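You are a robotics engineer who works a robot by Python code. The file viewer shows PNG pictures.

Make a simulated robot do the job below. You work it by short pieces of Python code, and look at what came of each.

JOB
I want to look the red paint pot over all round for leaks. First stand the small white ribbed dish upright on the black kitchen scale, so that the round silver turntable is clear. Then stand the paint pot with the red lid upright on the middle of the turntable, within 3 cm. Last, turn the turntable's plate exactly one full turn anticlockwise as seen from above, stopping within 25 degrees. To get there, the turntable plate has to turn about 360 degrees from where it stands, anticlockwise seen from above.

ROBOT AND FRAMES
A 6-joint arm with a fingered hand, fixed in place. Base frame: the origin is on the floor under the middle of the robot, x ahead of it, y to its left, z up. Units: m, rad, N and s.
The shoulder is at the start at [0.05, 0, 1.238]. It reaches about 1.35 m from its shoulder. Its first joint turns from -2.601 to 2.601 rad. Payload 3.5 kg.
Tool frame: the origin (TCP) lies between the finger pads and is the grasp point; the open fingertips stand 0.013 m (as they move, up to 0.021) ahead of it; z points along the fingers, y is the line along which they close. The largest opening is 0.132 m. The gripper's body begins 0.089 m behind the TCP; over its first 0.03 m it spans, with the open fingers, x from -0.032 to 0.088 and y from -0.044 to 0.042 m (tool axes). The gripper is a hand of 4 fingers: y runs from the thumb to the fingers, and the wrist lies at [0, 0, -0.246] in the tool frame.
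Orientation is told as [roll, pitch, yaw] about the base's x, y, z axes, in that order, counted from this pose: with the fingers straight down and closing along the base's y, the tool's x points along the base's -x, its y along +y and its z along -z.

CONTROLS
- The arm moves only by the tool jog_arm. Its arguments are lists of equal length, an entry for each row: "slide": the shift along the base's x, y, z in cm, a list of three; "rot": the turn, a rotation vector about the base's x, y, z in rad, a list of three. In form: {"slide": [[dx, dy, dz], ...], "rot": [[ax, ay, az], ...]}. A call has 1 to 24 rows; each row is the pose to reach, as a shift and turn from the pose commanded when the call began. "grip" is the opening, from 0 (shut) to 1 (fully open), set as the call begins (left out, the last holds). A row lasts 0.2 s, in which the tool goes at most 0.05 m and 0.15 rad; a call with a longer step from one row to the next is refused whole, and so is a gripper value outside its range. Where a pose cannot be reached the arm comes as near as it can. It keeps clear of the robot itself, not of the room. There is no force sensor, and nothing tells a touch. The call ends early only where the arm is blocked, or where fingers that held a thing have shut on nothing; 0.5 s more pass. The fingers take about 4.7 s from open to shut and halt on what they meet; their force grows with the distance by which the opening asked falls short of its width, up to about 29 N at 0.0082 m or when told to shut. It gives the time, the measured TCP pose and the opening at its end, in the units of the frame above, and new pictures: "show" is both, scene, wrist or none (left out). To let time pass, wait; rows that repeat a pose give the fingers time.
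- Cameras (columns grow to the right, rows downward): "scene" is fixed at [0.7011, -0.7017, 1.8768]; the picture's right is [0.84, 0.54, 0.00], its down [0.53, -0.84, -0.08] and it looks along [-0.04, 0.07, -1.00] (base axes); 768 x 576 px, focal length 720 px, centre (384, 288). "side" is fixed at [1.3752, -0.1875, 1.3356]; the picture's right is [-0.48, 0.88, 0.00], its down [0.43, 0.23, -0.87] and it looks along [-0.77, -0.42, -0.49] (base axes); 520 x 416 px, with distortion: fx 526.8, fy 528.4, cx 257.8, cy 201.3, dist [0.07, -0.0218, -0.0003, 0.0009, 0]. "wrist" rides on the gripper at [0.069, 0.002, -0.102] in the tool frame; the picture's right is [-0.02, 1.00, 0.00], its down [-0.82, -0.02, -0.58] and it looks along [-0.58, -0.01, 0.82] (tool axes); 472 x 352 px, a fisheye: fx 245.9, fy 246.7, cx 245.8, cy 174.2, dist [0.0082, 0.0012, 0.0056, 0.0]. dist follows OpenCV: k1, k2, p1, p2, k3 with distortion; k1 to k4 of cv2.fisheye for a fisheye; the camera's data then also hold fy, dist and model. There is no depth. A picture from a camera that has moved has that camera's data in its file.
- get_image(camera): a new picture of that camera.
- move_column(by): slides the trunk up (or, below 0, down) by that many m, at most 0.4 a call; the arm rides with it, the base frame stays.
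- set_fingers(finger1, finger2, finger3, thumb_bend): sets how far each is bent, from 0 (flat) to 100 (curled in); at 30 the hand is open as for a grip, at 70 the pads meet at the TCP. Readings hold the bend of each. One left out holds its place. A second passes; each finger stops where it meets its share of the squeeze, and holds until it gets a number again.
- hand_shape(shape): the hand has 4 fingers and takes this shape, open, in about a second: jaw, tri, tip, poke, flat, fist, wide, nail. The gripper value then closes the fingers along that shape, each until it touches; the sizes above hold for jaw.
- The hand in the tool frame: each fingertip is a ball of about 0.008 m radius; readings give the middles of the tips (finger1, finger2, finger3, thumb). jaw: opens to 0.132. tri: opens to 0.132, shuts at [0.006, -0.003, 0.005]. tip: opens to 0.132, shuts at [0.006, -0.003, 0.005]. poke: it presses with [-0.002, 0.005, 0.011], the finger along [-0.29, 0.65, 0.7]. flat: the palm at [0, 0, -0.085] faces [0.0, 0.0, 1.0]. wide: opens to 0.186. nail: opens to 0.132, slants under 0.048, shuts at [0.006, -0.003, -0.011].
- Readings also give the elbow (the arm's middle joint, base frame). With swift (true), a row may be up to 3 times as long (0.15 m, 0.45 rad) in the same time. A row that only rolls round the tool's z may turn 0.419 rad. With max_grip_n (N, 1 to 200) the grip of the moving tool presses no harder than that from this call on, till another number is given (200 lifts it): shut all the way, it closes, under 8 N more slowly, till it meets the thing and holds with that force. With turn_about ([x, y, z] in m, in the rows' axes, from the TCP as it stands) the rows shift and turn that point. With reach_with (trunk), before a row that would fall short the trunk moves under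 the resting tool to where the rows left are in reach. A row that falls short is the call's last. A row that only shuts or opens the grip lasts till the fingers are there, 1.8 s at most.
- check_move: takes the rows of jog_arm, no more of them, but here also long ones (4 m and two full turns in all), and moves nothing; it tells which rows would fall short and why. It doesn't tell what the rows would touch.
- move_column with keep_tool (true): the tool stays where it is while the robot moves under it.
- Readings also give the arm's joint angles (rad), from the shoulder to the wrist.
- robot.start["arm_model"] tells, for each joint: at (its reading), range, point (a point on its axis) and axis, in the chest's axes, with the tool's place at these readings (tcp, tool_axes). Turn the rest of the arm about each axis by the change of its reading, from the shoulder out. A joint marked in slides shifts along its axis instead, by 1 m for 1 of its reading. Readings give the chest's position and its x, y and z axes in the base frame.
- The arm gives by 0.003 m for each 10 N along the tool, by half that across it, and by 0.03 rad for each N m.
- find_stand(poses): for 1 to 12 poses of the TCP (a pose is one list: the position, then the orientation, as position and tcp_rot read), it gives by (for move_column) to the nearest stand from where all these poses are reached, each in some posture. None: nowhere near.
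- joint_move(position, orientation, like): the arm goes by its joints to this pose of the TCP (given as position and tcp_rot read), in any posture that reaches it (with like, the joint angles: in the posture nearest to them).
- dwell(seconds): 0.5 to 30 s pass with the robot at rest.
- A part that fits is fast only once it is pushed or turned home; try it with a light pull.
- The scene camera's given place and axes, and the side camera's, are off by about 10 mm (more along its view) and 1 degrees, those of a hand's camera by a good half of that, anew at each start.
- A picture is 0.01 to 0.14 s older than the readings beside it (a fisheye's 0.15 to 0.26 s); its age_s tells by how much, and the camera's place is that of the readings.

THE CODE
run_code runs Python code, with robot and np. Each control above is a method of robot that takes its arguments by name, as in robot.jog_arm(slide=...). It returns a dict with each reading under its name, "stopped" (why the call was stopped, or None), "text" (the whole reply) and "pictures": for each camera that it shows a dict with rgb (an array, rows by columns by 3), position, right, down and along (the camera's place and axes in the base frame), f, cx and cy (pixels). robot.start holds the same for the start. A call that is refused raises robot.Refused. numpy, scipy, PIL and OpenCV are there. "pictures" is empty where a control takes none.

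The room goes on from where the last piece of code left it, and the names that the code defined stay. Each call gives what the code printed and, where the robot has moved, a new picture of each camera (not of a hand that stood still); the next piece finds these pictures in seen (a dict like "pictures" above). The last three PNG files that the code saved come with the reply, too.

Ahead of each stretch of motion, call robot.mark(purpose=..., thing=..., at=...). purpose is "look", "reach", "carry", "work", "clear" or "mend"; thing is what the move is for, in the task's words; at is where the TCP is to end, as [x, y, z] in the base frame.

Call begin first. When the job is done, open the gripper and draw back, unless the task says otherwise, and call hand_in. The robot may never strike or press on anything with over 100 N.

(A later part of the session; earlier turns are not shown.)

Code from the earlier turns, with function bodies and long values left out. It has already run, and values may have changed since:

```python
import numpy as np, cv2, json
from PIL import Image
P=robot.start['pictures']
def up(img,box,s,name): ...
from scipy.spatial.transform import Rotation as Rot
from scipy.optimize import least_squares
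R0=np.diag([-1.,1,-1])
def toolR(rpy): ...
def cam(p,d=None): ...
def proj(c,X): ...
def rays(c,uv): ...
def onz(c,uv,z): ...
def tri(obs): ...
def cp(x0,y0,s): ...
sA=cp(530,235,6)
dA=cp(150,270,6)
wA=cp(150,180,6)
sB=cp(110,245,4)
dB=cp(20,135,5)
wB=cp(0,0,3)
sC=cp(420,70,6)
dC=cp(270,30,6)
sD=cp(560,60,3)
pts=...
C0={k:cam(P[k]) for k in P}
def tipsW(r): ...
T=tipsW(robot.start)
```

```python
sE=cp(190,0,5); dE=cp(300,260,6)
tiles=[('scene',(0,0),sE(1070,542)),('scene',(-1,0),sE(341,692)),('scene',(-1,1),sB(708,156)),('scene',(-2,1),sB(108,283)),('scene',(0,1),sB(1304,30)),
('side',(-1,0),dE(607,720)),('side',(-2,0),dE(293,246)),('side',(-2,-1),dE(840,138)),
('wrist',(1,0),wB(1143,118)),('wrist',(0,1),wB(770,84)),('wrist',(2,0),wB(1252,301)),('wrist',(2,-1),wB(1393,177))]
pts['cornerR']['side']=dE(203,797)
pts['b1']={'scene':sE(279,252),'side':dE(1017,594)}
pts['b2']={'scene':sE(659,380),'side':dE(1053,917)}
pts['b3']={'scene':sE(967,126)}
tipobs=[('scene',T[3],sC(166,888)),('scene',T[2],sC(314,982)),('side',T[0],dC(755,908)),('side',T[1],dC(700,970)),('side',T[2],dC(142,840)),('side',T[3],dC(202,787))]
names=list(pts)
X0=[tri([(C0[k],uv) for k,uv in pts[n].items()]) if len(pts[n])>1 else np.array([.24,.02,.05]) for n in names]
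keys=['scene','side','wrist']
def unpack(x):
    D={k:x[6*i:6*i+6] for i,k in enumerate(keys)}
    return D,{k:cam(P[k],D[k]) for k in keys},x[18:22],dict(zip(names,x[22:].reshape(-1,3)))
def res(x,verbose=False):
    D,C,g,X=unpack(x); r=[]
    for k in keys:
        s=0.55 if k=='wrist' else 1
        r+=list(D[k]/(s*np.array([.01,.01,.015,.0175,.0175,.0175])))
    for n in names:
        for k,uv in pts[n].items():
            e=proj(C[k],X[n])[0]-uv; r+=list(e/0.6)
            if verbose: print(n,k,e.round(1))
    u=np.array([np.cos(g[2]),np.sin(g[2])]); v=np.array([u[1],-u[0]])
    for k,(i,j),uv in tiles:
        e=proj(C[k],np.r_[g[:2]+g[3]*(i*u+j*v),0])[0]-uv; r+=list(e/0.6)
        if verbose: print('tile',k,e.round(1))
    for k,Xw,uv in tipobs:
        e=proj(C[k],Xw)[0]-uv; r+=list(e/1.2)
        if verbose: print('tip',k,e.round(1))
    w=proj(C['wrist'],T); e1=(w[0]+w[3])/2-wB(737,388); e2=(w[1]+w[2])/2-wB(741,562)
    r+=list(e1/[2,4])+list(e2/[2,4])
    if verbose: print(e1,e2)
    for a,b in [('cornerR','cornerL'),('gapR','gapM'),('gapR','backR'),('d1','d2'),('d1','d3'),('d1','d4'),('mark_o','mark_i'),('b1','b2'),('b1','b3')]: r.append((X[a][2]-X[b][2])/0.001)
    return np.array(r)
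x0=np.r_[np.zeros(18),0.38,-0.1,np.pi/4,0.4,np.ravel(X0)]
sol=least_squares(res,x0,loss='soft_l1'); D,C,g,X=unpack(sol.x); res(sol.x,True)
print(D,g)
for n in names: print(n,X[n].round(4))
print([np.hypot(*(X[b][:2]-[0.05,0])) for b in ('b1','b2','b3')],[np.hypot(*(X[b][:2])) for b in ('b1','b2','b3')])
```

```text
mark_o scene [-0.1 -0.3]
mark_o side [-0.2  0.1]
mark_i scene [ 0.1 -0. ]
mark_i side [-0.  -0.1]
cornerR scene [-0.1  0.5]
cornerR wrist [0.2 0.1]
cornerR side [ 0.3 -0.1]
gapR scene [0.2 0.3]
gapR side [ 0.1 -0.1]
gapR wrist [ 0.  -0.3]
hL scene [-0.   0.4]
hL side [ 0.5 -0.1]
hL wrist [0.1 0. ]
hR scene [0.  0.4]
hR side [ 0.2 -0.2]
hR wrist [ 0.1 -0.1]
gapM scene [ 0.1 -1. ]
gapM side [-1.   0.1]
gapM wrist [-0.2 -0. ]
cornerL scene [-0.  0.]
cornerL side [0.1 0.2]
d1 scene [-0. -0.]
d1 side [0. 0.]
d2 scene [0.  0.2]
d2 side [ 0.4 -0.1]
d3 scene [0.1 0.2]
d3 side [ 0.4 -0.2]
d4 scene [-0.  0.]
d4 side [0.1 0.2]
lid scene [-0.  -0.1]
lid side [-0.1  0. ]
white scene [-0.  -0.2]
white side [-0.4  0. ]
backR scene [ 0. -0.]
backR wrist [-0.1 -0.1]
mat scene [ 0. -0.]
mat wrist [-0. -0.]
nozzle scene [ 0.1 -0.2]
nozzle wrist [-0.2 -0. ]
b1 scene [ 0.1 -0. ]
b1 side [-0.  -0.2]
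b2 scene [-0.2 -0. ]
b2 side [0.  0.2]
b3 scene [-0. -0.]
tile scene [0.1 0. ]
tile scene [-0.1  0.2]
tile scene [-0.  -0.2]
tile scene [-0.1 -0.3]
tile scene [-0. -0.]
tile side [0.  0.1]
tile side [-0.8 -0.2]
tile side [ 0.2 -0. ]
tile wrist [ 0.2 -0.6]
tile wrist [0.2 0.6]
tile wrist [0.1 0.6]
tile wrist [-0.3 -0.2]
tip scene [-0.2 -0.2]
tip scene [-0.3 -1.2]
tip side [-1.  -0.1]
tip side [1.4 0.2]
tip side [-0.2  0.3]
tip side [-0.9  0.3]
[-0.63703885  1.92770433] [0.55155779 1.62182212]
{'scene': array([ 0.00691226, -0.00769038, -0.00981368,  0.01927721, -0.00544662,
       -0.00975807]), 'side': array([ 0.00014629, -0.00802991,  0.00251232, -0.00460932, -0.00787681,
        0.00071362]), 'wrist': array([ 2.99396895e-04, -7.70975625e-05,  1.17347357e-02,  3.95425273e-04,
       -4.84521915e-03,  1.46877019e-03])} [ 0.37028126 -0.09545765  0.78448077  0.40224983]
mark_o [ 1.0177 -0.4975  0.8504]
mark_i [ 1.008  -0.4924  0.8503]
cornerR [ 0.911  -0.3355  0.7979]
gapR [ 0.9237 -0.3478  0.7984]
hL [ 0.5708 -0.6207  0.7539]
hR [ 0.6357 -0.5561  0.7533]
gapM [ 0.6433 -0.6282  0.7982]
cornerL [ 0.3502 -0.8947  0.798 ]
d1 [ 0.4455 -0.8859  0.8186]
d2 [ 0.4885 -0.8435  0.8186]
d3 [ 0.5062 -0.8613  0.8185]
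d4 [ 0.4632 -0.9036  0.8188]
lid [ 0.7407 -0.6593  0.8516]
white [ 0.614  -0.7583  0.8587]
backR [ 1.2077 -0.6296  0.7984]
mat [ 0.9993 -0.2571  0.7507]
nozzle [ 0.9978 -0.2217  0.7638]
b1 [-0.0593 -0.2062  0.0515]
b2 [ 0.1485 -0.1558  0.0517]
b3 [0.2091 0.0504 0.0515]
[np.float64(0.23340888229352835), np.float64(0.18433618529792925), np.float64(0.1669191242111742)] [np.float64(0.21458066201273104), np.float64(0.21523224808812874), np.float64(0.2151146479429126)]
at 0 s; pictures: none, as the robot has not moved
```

```python
def fitcirc(obs,x0):
    def r(x):
        out=[]
        for c,uv in obs:
            a=np.linspace(0,2*np.pi,1441); Q=proj(c,np.c_[x[0]+x[3]*np.cos(a),x[1]+x[3]*np.sin(a),np.full_like(a,x[2])])
            W=onz(c,uv,x[2]); sg=np.sign(np.hypot(*(W[:,:2]-x[:2]).T)-x[3])
            for p,s in zip(np.array(uv),sg):
                i=np.argmin(np.linalg.norm(Q[:-1]-p,axis=1)); t=Q[i+1]-Q[i]; t/=np.linalg.norm(t); e=p-Q[i]
                out.append(s*abs(e[0]*t[1]-e[1]*t[0]))
        return np.array(out)
    s=least_squares(r,x0,diff_step=1e-4); return s.x,np.abs(s.fun).max()
plate,e=fitcirc([(C['scene'],[sA(*p) for p in [(112,480),(857,480),(470,114),(495,858),(230,760),(230,205),(760,740),(750,225)]]),
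 (C['side'],[dA(*p) for p in [(113,480),(944,440),(530,762),(300,715),(800,675),(220,260),(830,250)]]),
 (C['wrist'],[wA(*p) for p in [(120,365),(800,390),(450,180),(250,215),(700,255),(200,500)]])],[.95,-.46,.85,.09]); print('plate',plate,e)
dish,e=fitcirc([(C['scene'],[sA(*p) for p in [(352,470),(737,470),(540,275),(548,665)]]),
 (C['side'],[dA(*p) for p in [(310,265),(742,260),(530,118),(525,412)]]),
 (C['wrist'],[wA(*p) for p in [(258,555),(636,580),(440,467),(455,665)]])],[.95,-.46,.9,.045]); print('dish rim',dish,e)
dishb,e=fitcirc([(C['scene'],[sA(*p) for p in [(312,480),(345,585),(345,380)]]),
 (C['side'],[dA(*p) for p in [(525,565),(400,530),(660,520)]]),
 (C['wrist'],[wA(*p) for p in [(455,323),(340,355),(570,352)]])],[.95,-.46,.85,.04]); print('dish base',dishb,e)
lid,e=fitcirc([(C['scene'],[sB(*p) for p in [(1181,450),(1313,448),(1247,382),(1247,516)]]),
 (C['side'],[dB(*p) for p in [(822,475),(958,465),(890,432),(892,505)]])],[.74,-.66,.85,.02]); print('lid',lid,e)
def circ(c,r,z): a=np.linspace(0,2*np.pi,100); return np.c_[c[0]+r*np.cos(a),c[1]+r*np.sin(a),np.full(100,z)]
def overlay(img,c,curves,box,s,name):
    x0,y0,x1,y1=box
    im=np.array(Image.fromarray(img[y0:y1,x0:x1]).resize(((x1-x0)*s,(y1-y0)*s),Image.BICUBIC))
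    for cv_ in curves:
        q=((proj(c,cv_)-[x0,y0])*s).round().astype(np.int32)
        if len(q)>8: cv2.polylines(im,[q],False,(0,255,0),1)
        else:
            for p in q: cv2.circle(im,(int(p[0]),int(p[1])),3,(0,0,255),-1)
    Image.fromarray(im).save(name)
cur=[circ(plate,plate[3],plate[2]),circ(plate,plate[3],plate[2]-.01),circ(plate,.065,.799),circ(dish,dish[3],dish[2]),circ(dishb,dishb[3],dishb[2]),circ(lid,lid[3],lid[2]),circ(lid,lid[3],lid[2]-.012),circ(lid,lid[3],.799)]
overlay(P['side']['rgb'],C['side'],cur,(150,205,330,416),6,'a.png')
overlay(P['wrist']['rgb'],C['wrist'],cur,(30,100,310,310),5,'b.png')
sc=onz(C['scene'],[sB(92,530),sB(535,437),sB(647,1030),sB(192,1122),sB(178,572)],.8186); print(sc,sc[:4].mean(0))
jug,e=fitcirc([(C['scene'],[sB(*p) for p in [(905,1100),(1275,1110),(1095,912),(1090,1297)]]),(C['side'],[dB(*p) for p in [(75,190),(215,115),(368,242),(220,255)]])],[.8,-.85,.95,.06]); print('jug',jug,e)
gl,e=fitcirc([(C['scene'],[(470,500),(529,500),(499,470),(500,530)]),(C['side'],[dB(*p) for p in [(85,595),(365,545),(260,490),(180,638)]])],[.95,-.77,.9,.04]); print('glass',gl,e)
print('fan top',tri([(C['side'],(105,316)),(C['wrist'],wB(830,1056))]))
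print('fan base',onz(C['wrist'],[wB(708,890),wB(925,880),wB(820,835),wB(815,925)],.775),onz(C['scene'],[(749,385)],.775))
```

```text
plate [ 0.9365445  -0.46101602  0.84957579  0.08912646] 1.3489096872943613
dish rim [ 0.93628099 -0.46084056  0.89546992  0.04500678] 0.7541379863228052
dish base [ 0.93578296 -0.46115494  0.84864737  0.04010282] 1.0071124652878214
lid [ 0.74075724 -0.65943912  0.85168922  0.02370577] 0.3274520323577191
[[ 0.40104188 -0.915659    0.8186    ]
 [ 0.51902249 -0.79831626  0.8186    ]
 [ 0.67311772 -0.95323575  0.8186    ]
 [ 0.5533451  -1.06984188  0.8186    ]
 [ 0.43646156 -0.91095681  0.8186    ]] [ 0.5366318  -0.93426322  0.8186    ]
jug [ 0.80779987 -0.86452286  0.94362239  0.05969339] 2.127010316583906
glass [ 0.93060986 -0.76496487  0.89267656  0.03953352] 0.16210051207704143
fan top [ 1.11767741 -0.42519451  1.00221132]
fan base [[ 1.24617936 -0.46545122  0.775     ]
 [ 1.24397682 -0.26806839  0.775     ]
 [ 1.14927081 -0.37023096  0.775     ]
 [ 1.3319794  -0.36425712  0.775     ]] [[ 1.18583045 -0.42054714  0.775     ]]
at 0 s; pictures: a.png, b.png
```

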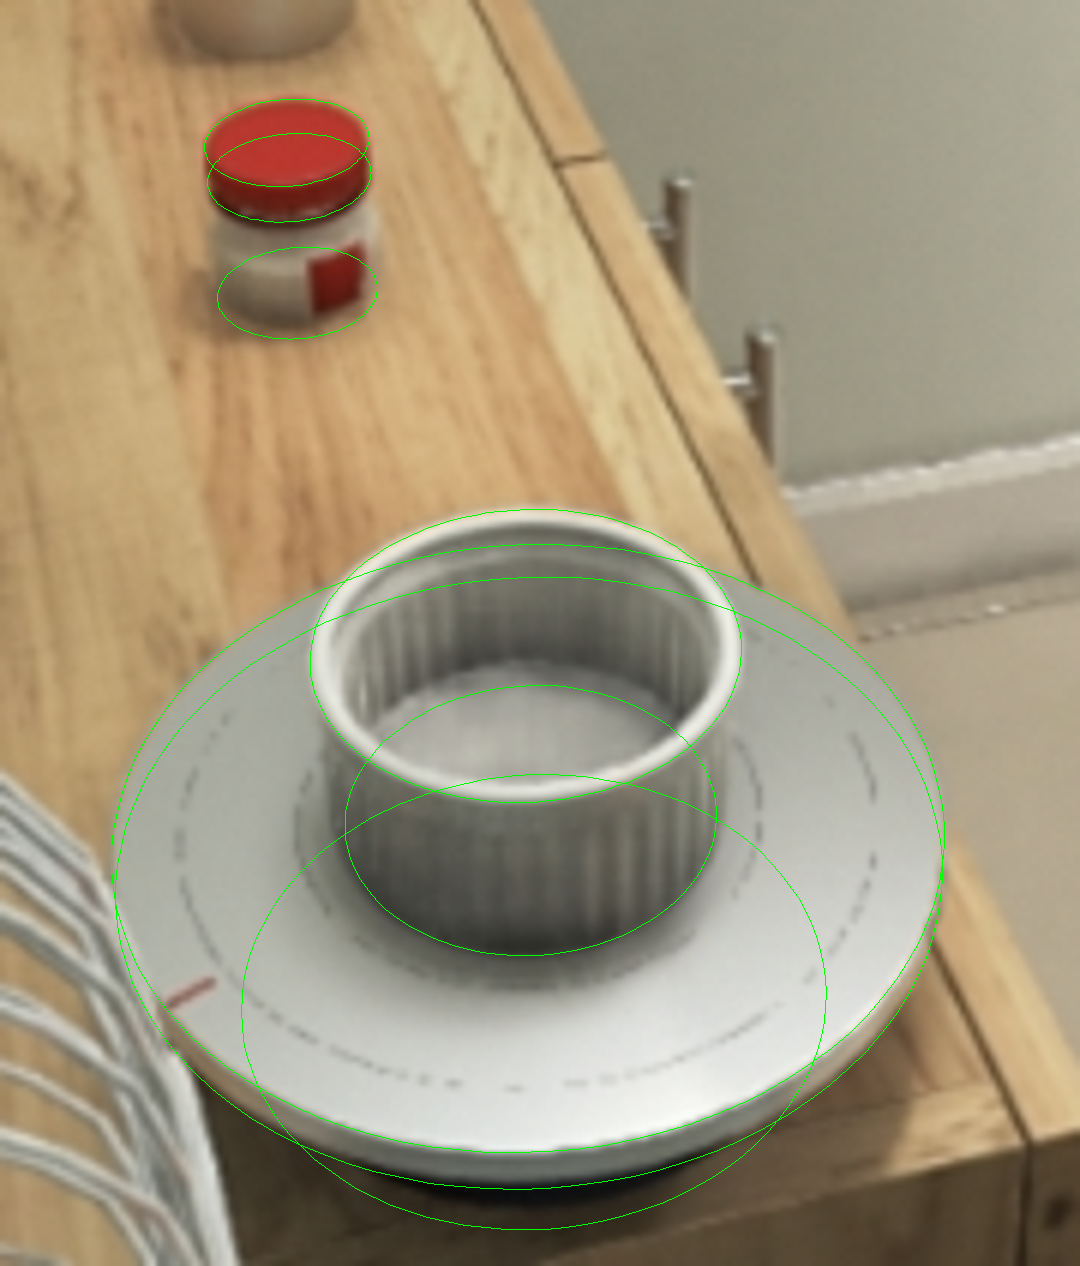

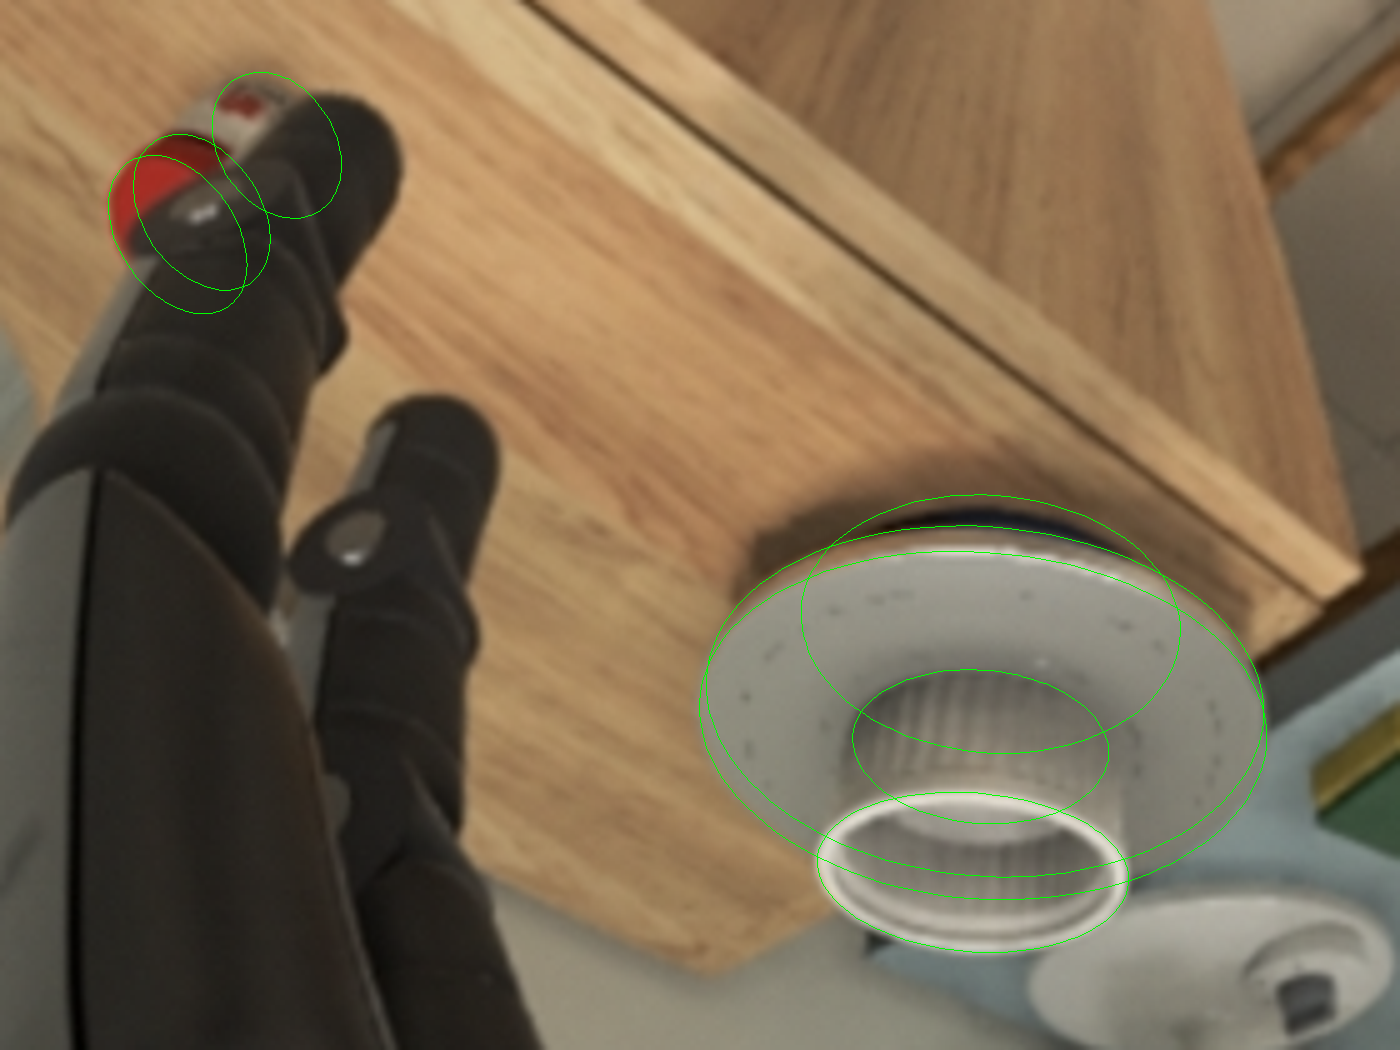

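```python
p0=np.array(robot.start['position'])
def chk(tg,yaw):
    r=robot.check_move(slide=[list((np.array(t)-p0)*100) for t in tg],rot=[[0,0,y] for y in yaw]); print(r['text'])
chk([[.9363,-.461,.94],[.9363,-.461,.875]],[-1.0,-1.0])
chk([[.9363,-.461,.94],[.9363,-.461,.875],[.9363,-.461,.94],[.545,-.943,.94],[.545,-.943,.845]],[-1.0,-1.0,-1.0,-2,-2])
print(robot.find_stand(poses=[[.9363,-.461,.875,0,0,-1],[.545,-.943,.845,0,0,-2],[.741,-.659,.825,0,0,2.5]])['text'])
```

```text
would fall short: row 1, 2 (row 1: the arm can't take that pose from this posture; short by 0.246 m and 0.942 rad; no clear posture reaches the last pose from here; with reach_with the robot looks for a place from which the rows are in reach)
fingertips at the last pose, as now bent (base frame): [[0.989, -0.406, 0.87], [1.009, -0.437, 0.87], [0.884, -0.517, 0.87], [0.865, -0.486, 0.87]]
would fall short: row 1, 2, 3, 4, 5 (row 1: the arm can't take that pose from this posture; short by 0.246 m and 0.942 rad; no clear posture reaches the last pose from here; with reach_with the robot looks for a place from which the rows are in reach)
fingertips at the last pose, as now bent (base frame): [[0.62, -0.958, 0.84], [0.605, -0.991, 0.84], [0.471, -0.929, 0.84], [0.486, -0.896, 0.84]]
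by: None
at 0 s; pictures: scene, wrist, side
```

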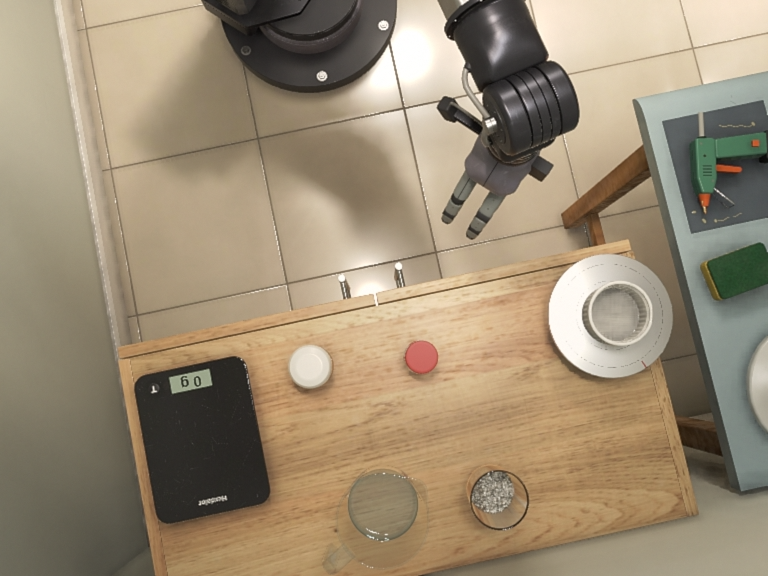

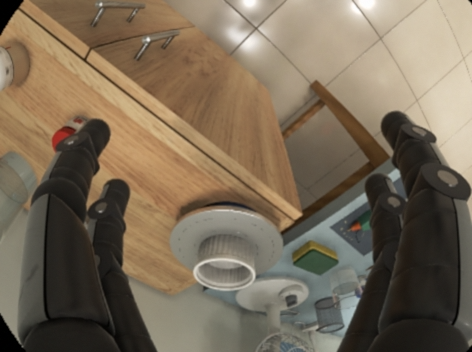

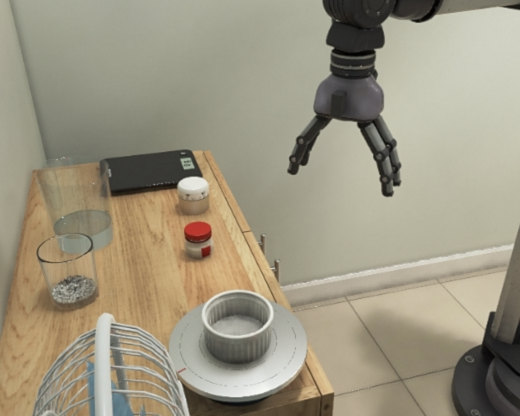

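```python
for dz in [0,-.01,-.02,-.03,-.04,-.05,-.06,-.08,-.1,.02,.04,.06]:
    print(dz,end=' '); r=robot.check_move(slide=[[0,0,dz*100]],rot=[[0,0,0]]); print(r['text'].split('\n')[0])
chk([[.9363,-.461,p0[2]]],[-1.0])
chk([[.545,-.943,p0[2]]],[-2.0])
for ps in [[.9363,-.461,.875,0,0,-1],[.545,-.943,.845,0,0,-2],[.741,-.659,.825,0,0,2.5]]:
    print(robot.find_stand(poses=[ps])['text'])
try:
    print(robot.check_move(slide=[[25,-3.7,-5],[25,-3.7,-11]],rot=[[0,0,-1]]*2,reach_with='trunk')['text'])
except Exception as ex: print(ex)
```

```text
0 every row is in reach
-0.01 would fall short: row 1 (row 1: the arm can't take that pose from this posture; short by 0.01 m and 0.0 rad; no clear posture reaches the last pose from here; with reach_with the robot looks for a place from which the rows are in reach)
-0.02 would fall short: row 1 (row 1: the arm can't take that pose from this posture; short by 0.02 m and 0.0 rad; no clear posture reaches the last pose from here; with reach_with the robot looks for a place from which the rows are in reach)
-0.03 would fall short: row 1 (row 1: the arm can't take that pose from this posture; short by 0.03 m and 0.0 rad; no clear posture reaches the last pose from here; with reach_with the robot looks for a place from which the rows are in reach)
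-0.04 would fall short: row 1 (row 1: the arm can't take that pose from this posture; short by 0.039 m and 0.0 rad; no clear posture reaches the last pose from here; with reach_with the robot looks for a place from which the rows are in reach)
-0.05 would fall short: row 1 (row 1: the arm can't take that pose from this posture; short by 0.049 m and 0.0 rad; the last pose is in reach with the trunk moved by -0.05 m; with reach_with the robot looks for a place from which the rows are in reach)
-0.06 would fall short: row 1 (row 1: the arm can't take that pose from this posture; short by 0.06 m and 0.0 rad; no clear posture reaches the last pose from here; with reach_with the robot looks for a place from which the rows are in reach)
-0.08 would fall short: row 1 (row 1: the arm can't take that pose from this posture; short by 0.079 m and 0.0 rad; no clear posture reaches the last pose from here; with reach_with the robot looks for a place from which the rows are in reach)
-0.1 would fall short: row 1 (row 1: the arm can't take that pose from this posture; short by 0.099 m and 0.0 rad; the last pose is in reach with the trunk moved by -0.1 m; with reach_with the robot looks for a place from which the rows are in reach)
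0.02 would fall short: row 1 (row 1: the arm can't take that pose from this posture; short by 0.02 m and 0.0 rad; no clear posture reaches the last pose from here; with reach_with the robot looks for a place from which the rows are in reach)
0.04 would fall short: row 1 (row 1: the arm can't take that pose from this posture; short by 0.041 m and 0.0 rad; no clear posture reaches the last pose from here; with reach_with the robot looks for a place from which the rows are in reach)
0.06 would fall short: row 1 (row 1: the arm can't take that pose from this posture; short by 0.06 m and 0.0 rad; no clear posture reaches the last pose from here; with reach_with the robot looks for a place from which the rows are in reach)
every row is in reach
fingertips at the last pose, as now bent (base frame): [[0.989, -0.406, 0.986], [1.009, -0.437, 0.986], [0.884, -0.517, 0.986], [0.865, -0.486, 0.986]]
every row is in reach
fingertips at the last pose, as now bent (base frame): [[0.62, -0.958, 0.986], [0.605, -0.991, 0.986], [0.471, -0.929, 0.986], [0.486, -0.896, 0.986]]
by: None
by: None
by: None
would fall short: row 1, 2 (row 1: the arm can't take that pose from this posture; short by 0.246 m and 0.942 rad; no clear posture reaches the last pose from here; with reach_with the robot looks for a place from which the rows are in reach)
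fingertips at the last pose, as now bent (base frame): [[0.99, -0.406, 0.876], [1.009, -0.436, 0.876], [0.885, -0.516, 0.876], [0.865, -0.486, 0.876]]
at 0 s; pictures: scene, wrist, side
```

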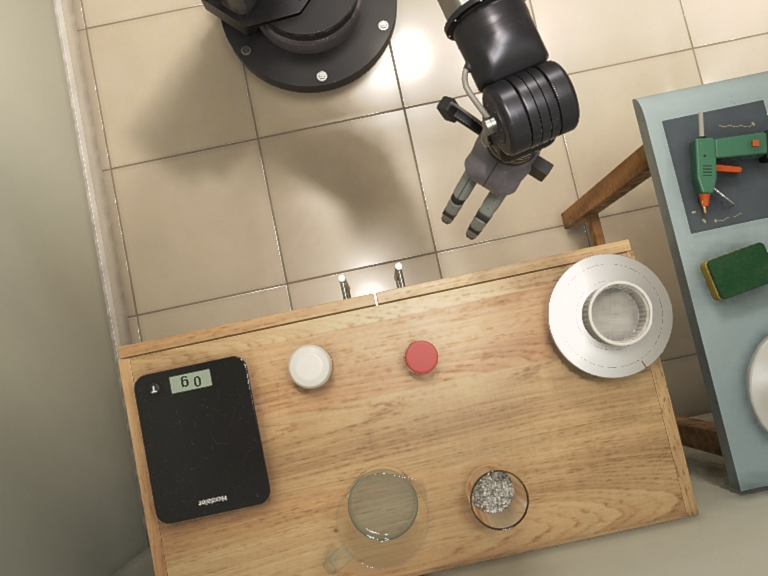

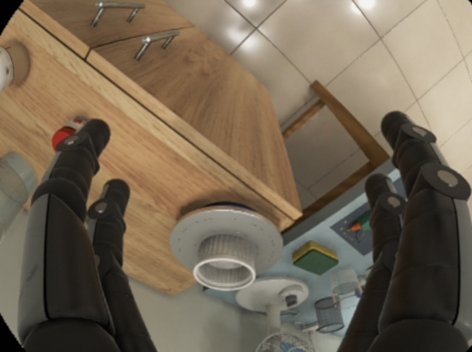

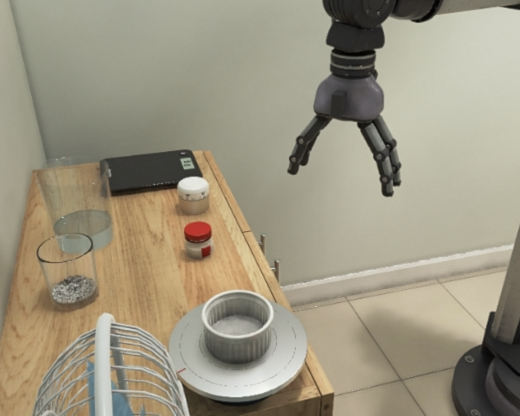

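```python
last=robot.start
cmd={'p':p0.copy(),'yaw':0.0}
def prof(n,ramp=3):
    v=np.array([min(1,(i+.6)/ramp,(n-i-.4)/ramp) for i in range(n)]); return np.cumsum(v)/v.sum()
def plan(pathf,dyaw,vmax=.042,wmax=.14):
    for n in range(2,25):
        s=prof(n); Q=np.array([pathf(t) for t in s]); 
        if np.linalg.norm(np.diff(np.r_[[pathf(0)],Q],axis=0),axis=1).max()<=vmax and abs(dyaw)*np.diff(np.r_[0,s]).max()<=wmax: break
    return [list((q-cmd['p'])*100) for q in Q],[[0,0,dyaw*t] for t in s]
def brief(r): print({k:r[k] for k in ('stopped','clock','position','tcp_rot','finger_gap','bend','fingertips','joint angles','chest position')})
tg=np.array([.9363,-.4609,p0[2]])
sl,ro=plan(lambda t:p0+(tg-p0)*t,-1.3)
for dz in (-1.2,-2.6,-3.5):
    sl.append([sl[-1][0],sl[-1][1],dz]); ro.append(ro[-1])
robot.mark(purpose='reach',thing='small white ribbed dish',at=[.9363,-.4609,.877])
last=robot.jog_arm(slide=sl,rot=ro); print(len(sl)); print(last['text'])
```

```text
16
clock: 3.0
position: [0.9361, -0.4613, 0.9918]
tcp_rot: [-0.002, -0.002, -1.305]
finger_gap: 0.1316
shape: jaw
bend: [30.0, 30.0, 30.0, 30.0]
fingertips: [[0.018, 0.0735, 0.0046], [-0.0176, 0.0743, 0.0052], [-0.0178, -0.0733, 0.0054], [0.0184, -0.0743, 0.0057]]
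joint angles: [0.48, 0.0, 0.25, 0.271, 0.0, -1.573, -0.745]
elbow: [0.8517, -0.4182, 1.2378]
out of reach, approached as far as the arm can: row 14 (row 14: the arm can't take that pose from this posture; short by 0.012 m and 0.0 rad)
joints allow a turn about the tool's z of: [3.665, -2.269]
trunk travel left (down, up): [-0.903, 0.067]
chest position: [0.0008, 0.0, 1.2382]
chest axes: [[1.0, 0.0, -0.0001], [0.0, 1.0, 0.0001], [0.0001, -0.0001, 1.0]]
at 3 s; pictures: scene, wrist, side
```

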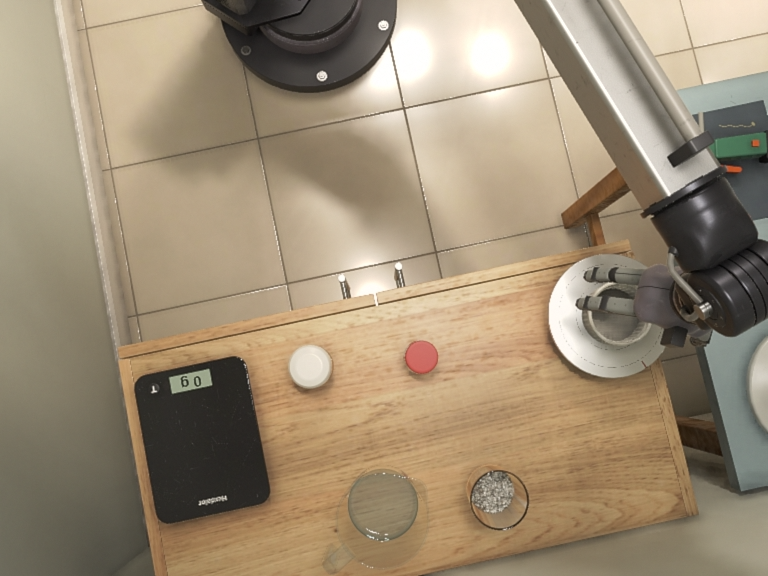

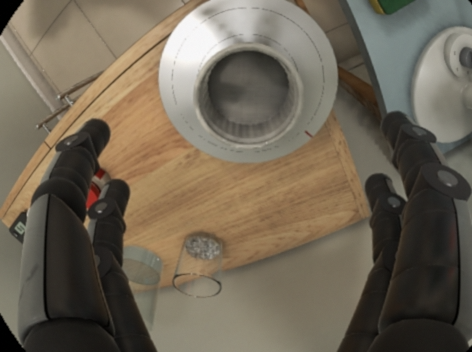

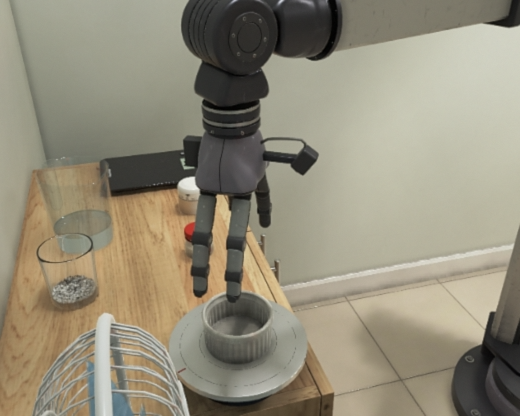

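```python
S1=dict(seen); r1=last
cw=cam(seen['wrist'],D['wrist'])
overlay(seen['wrist']['rgb'],cw,cur[:5]+[np.array([X['mark_o'],X['mark_i']])],(140,0,360,180),5,'a.png')
overlay(seen['side']['rgb'],C['side'],[tipsW(last)],(160,170,320,330),6,'b.png')
overlay(seen['scene']['rgb'],C['scene'],[tipsW(last)],(540,240,700,390),6,'c.png')
print(robot.check_move(slide=[[0,0,0]],rot=[[0,0,0]])['text'])
```

```text
every row is in reach
fingertips at the last pose, as now bent (base frame): [[1.004, -0.424, 0.987], [1.013, -0.459, 0.987], [0.871, -0.499, 0.987], [0.861, -0.464, 0.987]]
at 3 s; pictures: scene, wrist, side, a.png, b.png, c.png
```

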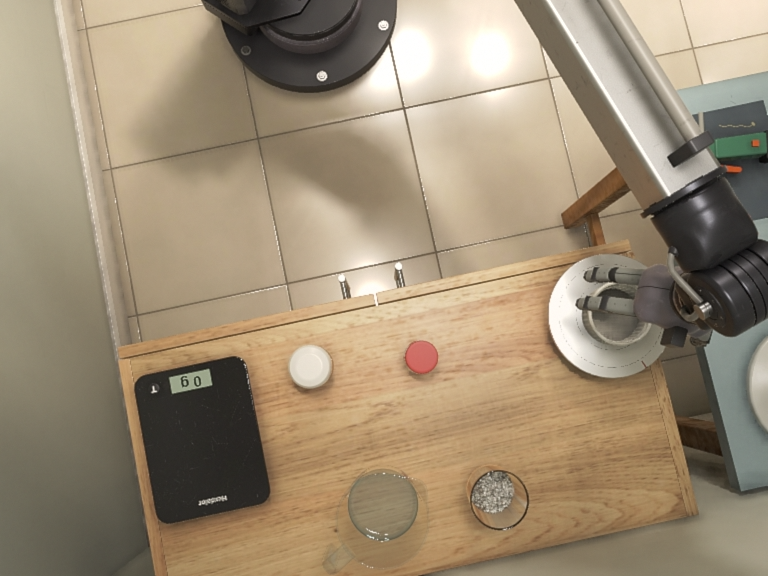

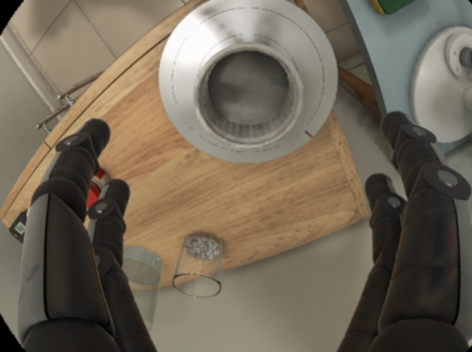

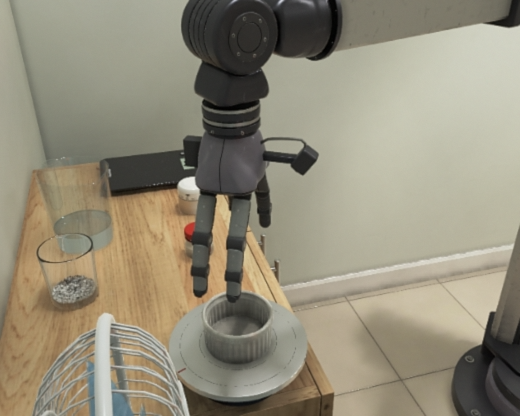

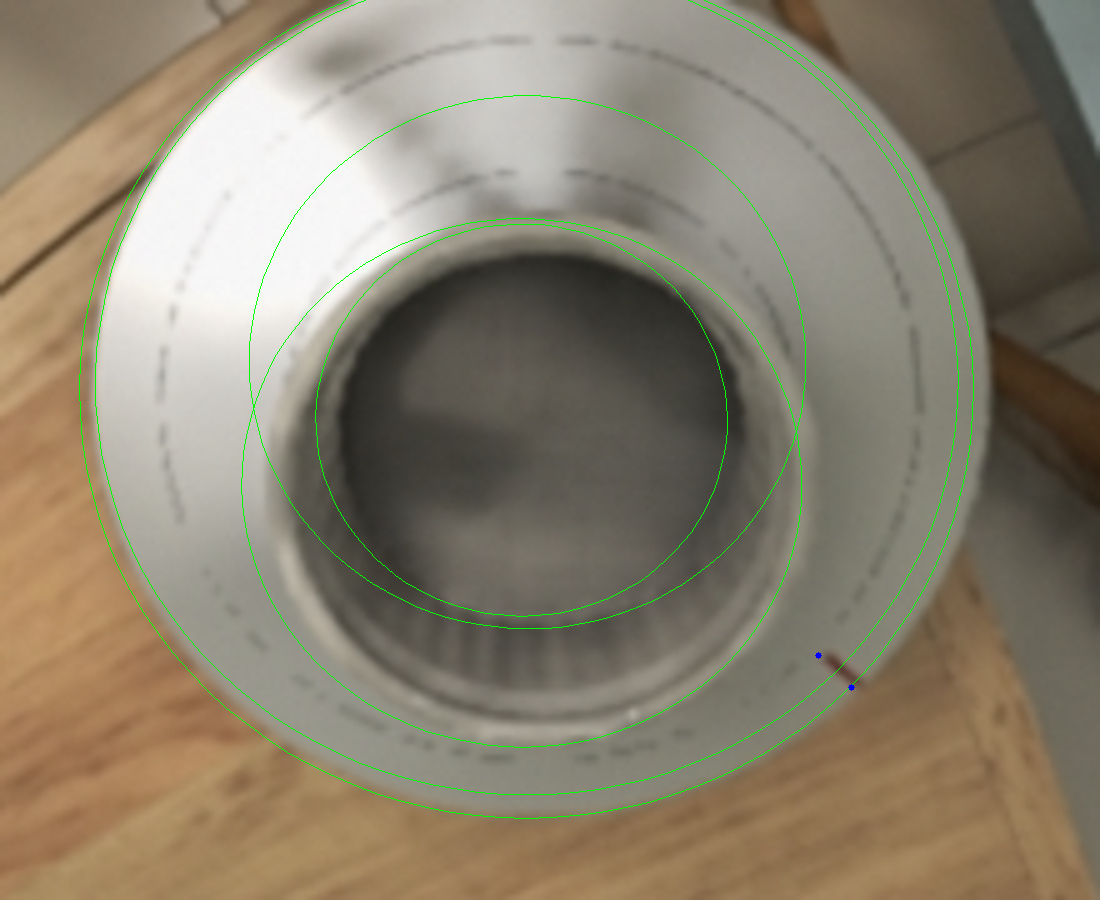

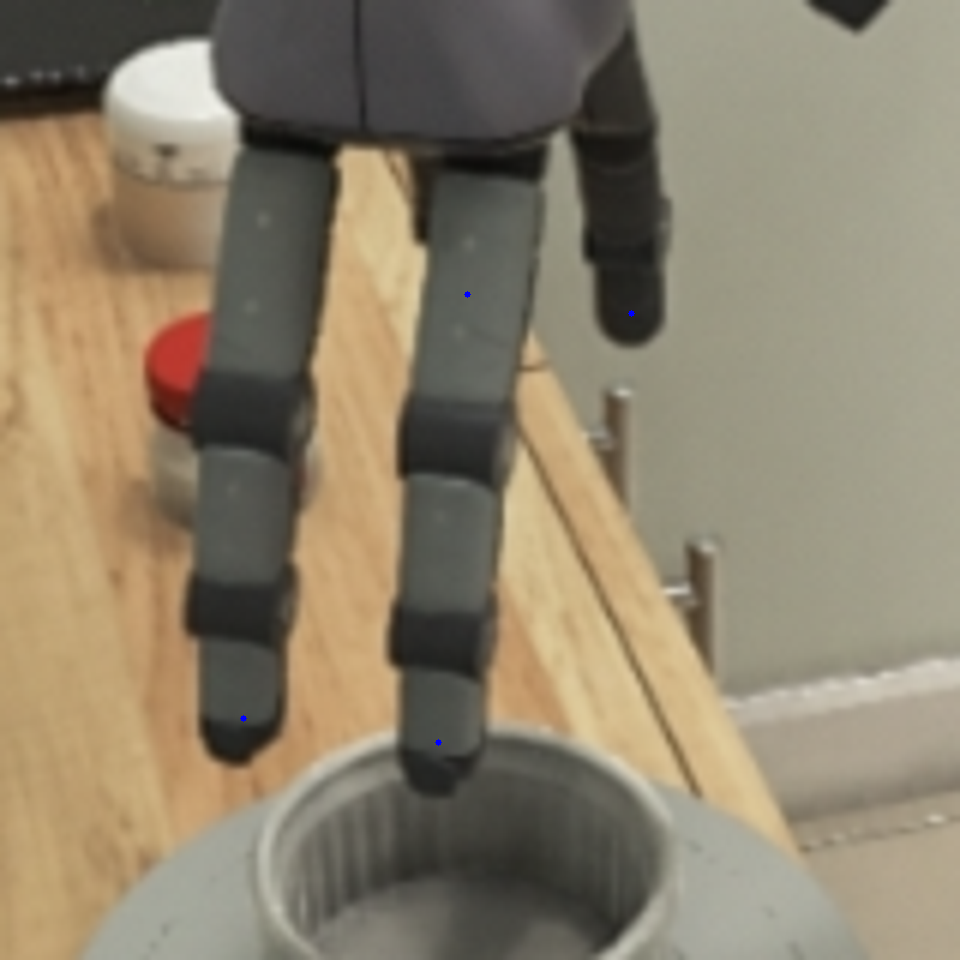

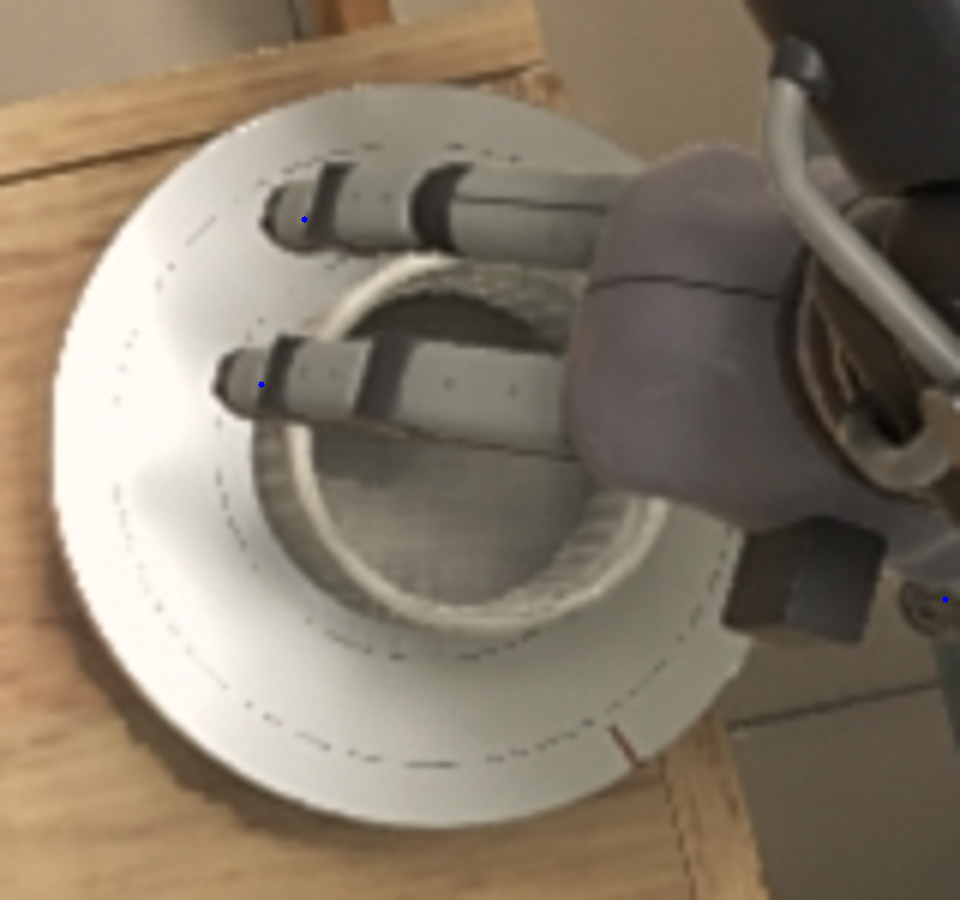

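```python
views={'scene':(P['scene'],'scene'),'side':(P['side'],'side'),'wrist':(P['wrist'],'wrist'),'w1':(S1['wrist'],'wrist')}
w1=cp(140,0,5)
pts['mark_o']['w1']=w1(864,686); pts['mark_i']['w1']=w1(828,655)
circs={'plate':{'scene':[sA(*p) for p in [(112,480),(857,480),(470,114),(495,858),(230,760),(230,205),(760,740)]],
 'side':[dA(*p) for p in [(113,480),(944,440),(530,762),(300,715),(800,675),(220,260),(830,250)]],
 'wrist':[wA(*p) for p in [(120,365),(800,390),(450,180),(250,215),(700,255)]],
 'w1':[w1(*p) for p in [(94,385),(991,375),(540,814),(260,738),(900,125),(200,105)]]},
 'ring':{'scene':[sA(*p) for p in [(515,177),(795,515),(490,794),(312,738),(232,297),(700,270)]],
 'side':[dA(*p) for p in [(180,455),(873,470),(514,698),(280,632),(770,625),(860,352)]],
 'w1':[w1(*p) for p in [(510,40),(162,385),(917,380),(490,757),(800,135),(860,588),(228,195)]]},
 'dish':{'scene':[sA(*p) for p in [(352,470),(737,470),(540,275),(548,665)]],'side':[dA(*p) for p in [(310,265),(742,260),(530,118),(525,412)]],'wrist':[wA(*p) for p in [(258,555),(636,580),(440,467),(455,665)]],'w1':[w1(*p) for p in [(266,480),(820,470),(540,214),(545,742)]]}}
cinit={'plate':plate,'ring':np.r_[plate[:3],.074],'dish':dish}
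T1=tipsW(r1); dF=cp(160,170,6); sF=cp(540,240,6)
tipobs2=tipobs+[('side',T1[0],dF(441,750)),('side',T1[1],dF(242,722)),('side',T1[3],dF(631,314)),('scene',T1[3],sF(298,216)),('scene',T1[2],sF(250,383))]
def bundle(verbose=False):
    global D,C,X,CI
    names=list(pts); cn=list(circs)
    def unp(x):
        D={k:x[6*i:6*i+6] for i,k in enumerate(keys)}; o=22
        X=dict(zip(names,x[o:o+3*len(names)].reshape(-1,3))); o+=3*len(names)
        CI=dict(zip(cn,x[o:o+4*len(cn)].reshape(-1,4))); o+=4*len(cn)
        N=dict(zip(views,x[o:].reshape(-1,6)))
        return D,{v:cam(p,D[k]+(N[v] if k=='wrist' else 0)) for v,(p,k) in views.items()},x[18:22],X,CI,N
    def res(x,verbose=False):
        D,C,g,X,CI,N=unp(x); r=[]
        for k in keys: r+=list(D[k]/((0.55 if k=='wrist' else 1)*np.array([.01,.01,.015,.0175,.0175,.0175])))
        for v in N: r+=list(N[v]/np.array([.0005]*3+[.002]*3))
        for n in names:
            for k,uv in pts[n].items():
                e=proj(C[k],X[n])[0]-uv; r+=list(e/0.6)
                if verbose and np.abs(e).max()>.9: print(n,k,e.round(1))
        u=np.array([np.cos(g[2]),np.sin(g[2])]); v=np.array([u[1],-u[0]])
        for k,(i,j),uv in tiles: r+=list((proj(C[k],np.r_[g[:2]+g[3]*(i*u+j*v),0])[0]-uv)/.6)
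        for k,Xw,uv in tipobs2:
            e=proj(C[k],Xw)[0]-uv; r+=list(e/1.2)
            if verbose: print('tip',k,e.round(1))
        w=proj(C['wrist'],T); e1=(w[0]+w[3])/2-wB(737,388); e2=(w[1]+w[2])/2-wB(741,562); r+=list(e1/[2,4])+list(e2/[2,4])
        if verbose: print(e1,e2)
        for a,b in [('cornerR','cornerL'),('gapR','gapM'),('gapR','backR'),('d1','d2'),('d1','d3'),('d1','d4'),('mark_o','mark_i'),('b1','b2'),('b1','b3')]: r.append((X[a][2]-X[b][2])/0.001)
        rb=[np.hypot(*X[b][:2]) for b in ('b1','b2','b3')]; r+=[(rb[0]-rb[1])/.001,(rb[1]-rb[2])/.001]
        for n in cn:
            c=CI[n]
            for k,uv in circs[n].items():
                W=onz(C[k],uv,c[2]); d=W[:,:2]-c[:2]; a=np.arctan2(d[:,1],d[:,0])
                f=lambda a:proj(C[k],np.c_[c[0]+c[3]*np.cos(a),c[1]+c[3]*np.sin(a),np.full(len(a),c[2])])
                Q=f(a); t=f(a+.001)-Q; t/=np.linalg.norm(t,axis=1)[:,None]; e=np.array(uv)-Q; e=e[:,0]*t[:,1]-e[:,1]*t[:,0]
                r+=list(e/(0.4 if n=='ring' else 0.8))
                if verbose: print(n,k,e.round(1))
        return np.array(r)
    x0=np.r_[np.ravel([D[k] for k in keys]),g,np.ravel([X[n] for n in names]),np.ravel([cinit[n] for n in cn]),np.zeros(6*len(views))]
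    s=least_squares(res,x0,loss='soft_l1',x_scale='jac'); D,C,_,X,CI,N=unp(s.x); res(s.x,verbose)
    print(D); print(CI); print({n:X[n].round(4) for n in ('lid','d1','gapM','mark_o')})
bundle(True)
```

```text
gapM side [-1.1  0. ]
tip scene [-0.5 -0.3]
tip scene [-0.8 -1.3]
tip side [-1.1  0.3]
tip side [1.3 0.5]
tip side [0.1 0.7]
tip side [-0.6  0.8]
tip side [-0.1 -1.4]
tip side [ 0.7 -0.8]
tip side [0.2 0.1]
tip scene [-0.1  0.4]
tip scene [ 0.7 -0.1]
[-0.01884221  0.18010101] [ 0.98215107 -0.42595378]
plate scene [ 0.1 -0.1 -0.  -0.1 -1.3 -0.1  0.4]
plate side [ 0.4  0.3 -0.2  0.5  0.7  0.   1.7]
plate wrist [ 0.1  0.1 -0.5  0.1  0.1]
plate w1 [ 0.7 -0.5  0.6 -2.2 -1.  -0.4]
ring scene [-0.1 -0.2  0.1 -0.1  0.2  0.1]
ring side [-0.1  0.1  0.3 -0.1 -0.4 -0.6]
ring w1 [ 0.3  0.   0.1 -0.1 -0.3  0.4  0. ]
dish scene [ 0.3  0.7  0.  -0. ]
dish side [-0.  -0.2 -0.4  0.2]
dish wrist [-0.8 -0.2 -0.7 -0.6]
dish w1 [ 0.9  0.  -0.2  0.1]
{'scene': array([ 0.00597211, -0.00780888, -0.01375213,  0.01835807, -0.00416825,
       -0.01154538]), 'side': array([ 0.00084314, -0.00842507, -0.00050595, -0.0044878 , -0.00947477,
        0.00093873]), 'wrist': array([-0.00063748,  0.00084102,  0.01047295, -0.00133188, -0.00337528,
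       -0.00075869])}
{'plate': array([ 0.93814424, -0.46060372,  0.85120881,  0.08955434]), 'ring': array([ 0.93816026, -0.46056153,  0.85090951,  0.07474775]), 'dish': array([ 0.93819749, -0.46029274,  0.89658673,  0.04499491])}
{'lid': array([ 0.7418, -0.6598,  0.8525]), 'd1': array([ 0.4464, -0.8874,  0.8196]), 'gapM': array([ 0.6444, -0.6289,  0.7991]), 'mark_o': array([ 1.0195, -0.4971,  0.8517])}
at 3 s; pictures: none, as the robot has not moved
```

```python
robot.mark(purpose='reach',thing='small white ribbed dish',at=[.938,-.4604,.877])
last=robot.move_column(by=-0.1145); brief(last)
last=robot.jog_arm(slide=[[0.18,0.06,0],[0.18,0.06,0]],rot=[[0,0,0]]*2,grip=0.0,max_grip_n=15); print(last['text'])
```

```text
{'stopped': None, 'clock': 4.9, 'position': [0.937, -0.4615, 0.8769], 'tcp_rot': [-0.002, 0.001, -1.304], 'finger_gap': 0.1316, 'bend': [30.0, 30.0, 30.0, 30.0], 'fingertips': [[0.018, 0.0735, 0.0046], [-0.0176, 0.0743, 0.0052], [-0.0178, -0.0733, 0.0054], [0.0184, -0.0743, 0.0057]], 'joint angles': [0.48, 0.0, 0.25, 0.271, 0.0, -1.573, -0.749], 'chest position': [-0.0001, -0.0005, 1.1234]}
clock: 5.8
position: [0.9375, -0.4602, 0.8773]
tcp_rot: [-0.002, 0.001, -1.304]
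finger_gap: 0.1155
shape: jaw
bend: [36.0, 36.0, 36.0, 34.0]
fingertips: [[0.0179, 0.0629, 0.0062], [-0.0176, 0.0626, 0.0057], [-0.0182, -0.0629, 0.0051], [0.0185, -0.064, 0.0057]]
joint angles: [0.478, 0.0, 0.25, 0.271, 0.0, -1.573, -0.747]
elbow: [0.8495, -0.416, 1.1223]
joints allow a turn about the tool's z of: [3.665, -2.269]
trunk travel left (down, up): [-0.788, 0.182]
chest position: [-0.0001, -0.0005, 1.1229]
chest axes: [[1.0, 0.0, 0.0], [0.0, 1.0, 0.0], [0.0, 0.0, 1.0]]
at 6 s; pictures: scene, wrist, side
```

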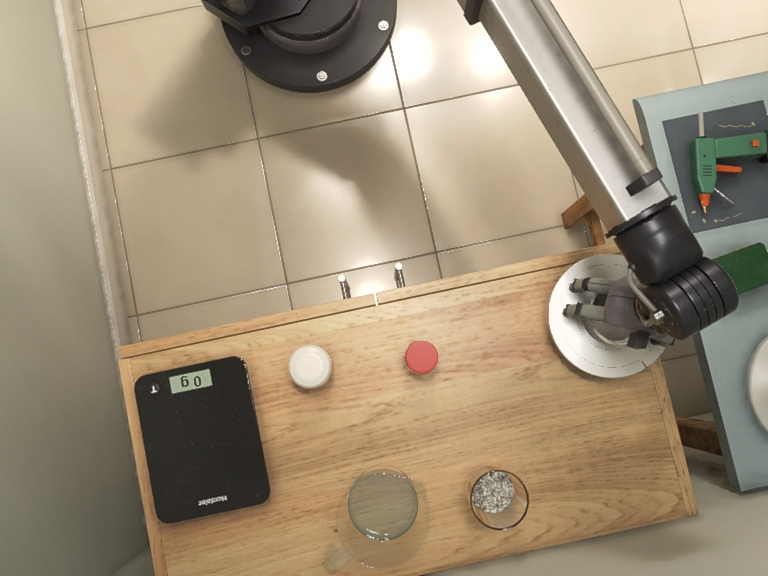

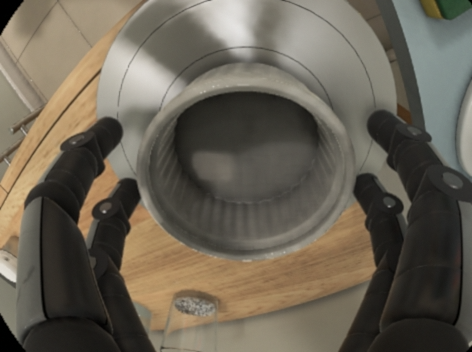

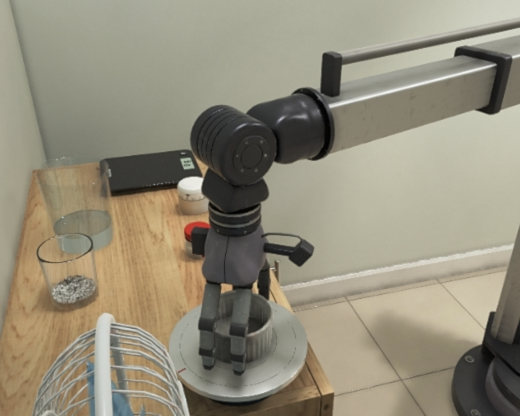

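```python
S2=dict(seen); r2=last
last=robot.jog_arm(slide=[[0,0,0]],rot=[[0,0,0]],grip=0.0); print(last['text'])
```

```text
clock: 8.2
position: [0.9376, -0.4603, 0.8771]
tcp_rot: [-0.002, 0.001, -1.304]
finger_gap: 0.0726
shape: jaw
bend: [48.0, 48.0, 48.0, 48.0]
fingertips: [[0.0181, 0.0436, 0.0049], [-0.0181, 0.0445, 0.0052], [-0.0179, -0.0445, 0.0058], [0.0195, -0.0444, 0.0051]]
joint angles: [0.478, 0.0, 0.25, 0.271, 0.0, -1.573, -0.747]
elbow: [0.8495, -0.416, 1.1223]
joints allow a turn about the tool's z of: [3.665, -2.269]
trunk travel left (down, up): [-0.788, 0.182]
chest position: [0.0, -0.0006, 1.1229]
chest axes: [[1.0, 0.0, -0.0001], [0.0, 1.0, 0.0001], [0.0001, -0.0001, 1.0]]
at 8 s; pictures: scene, wrist, side
```

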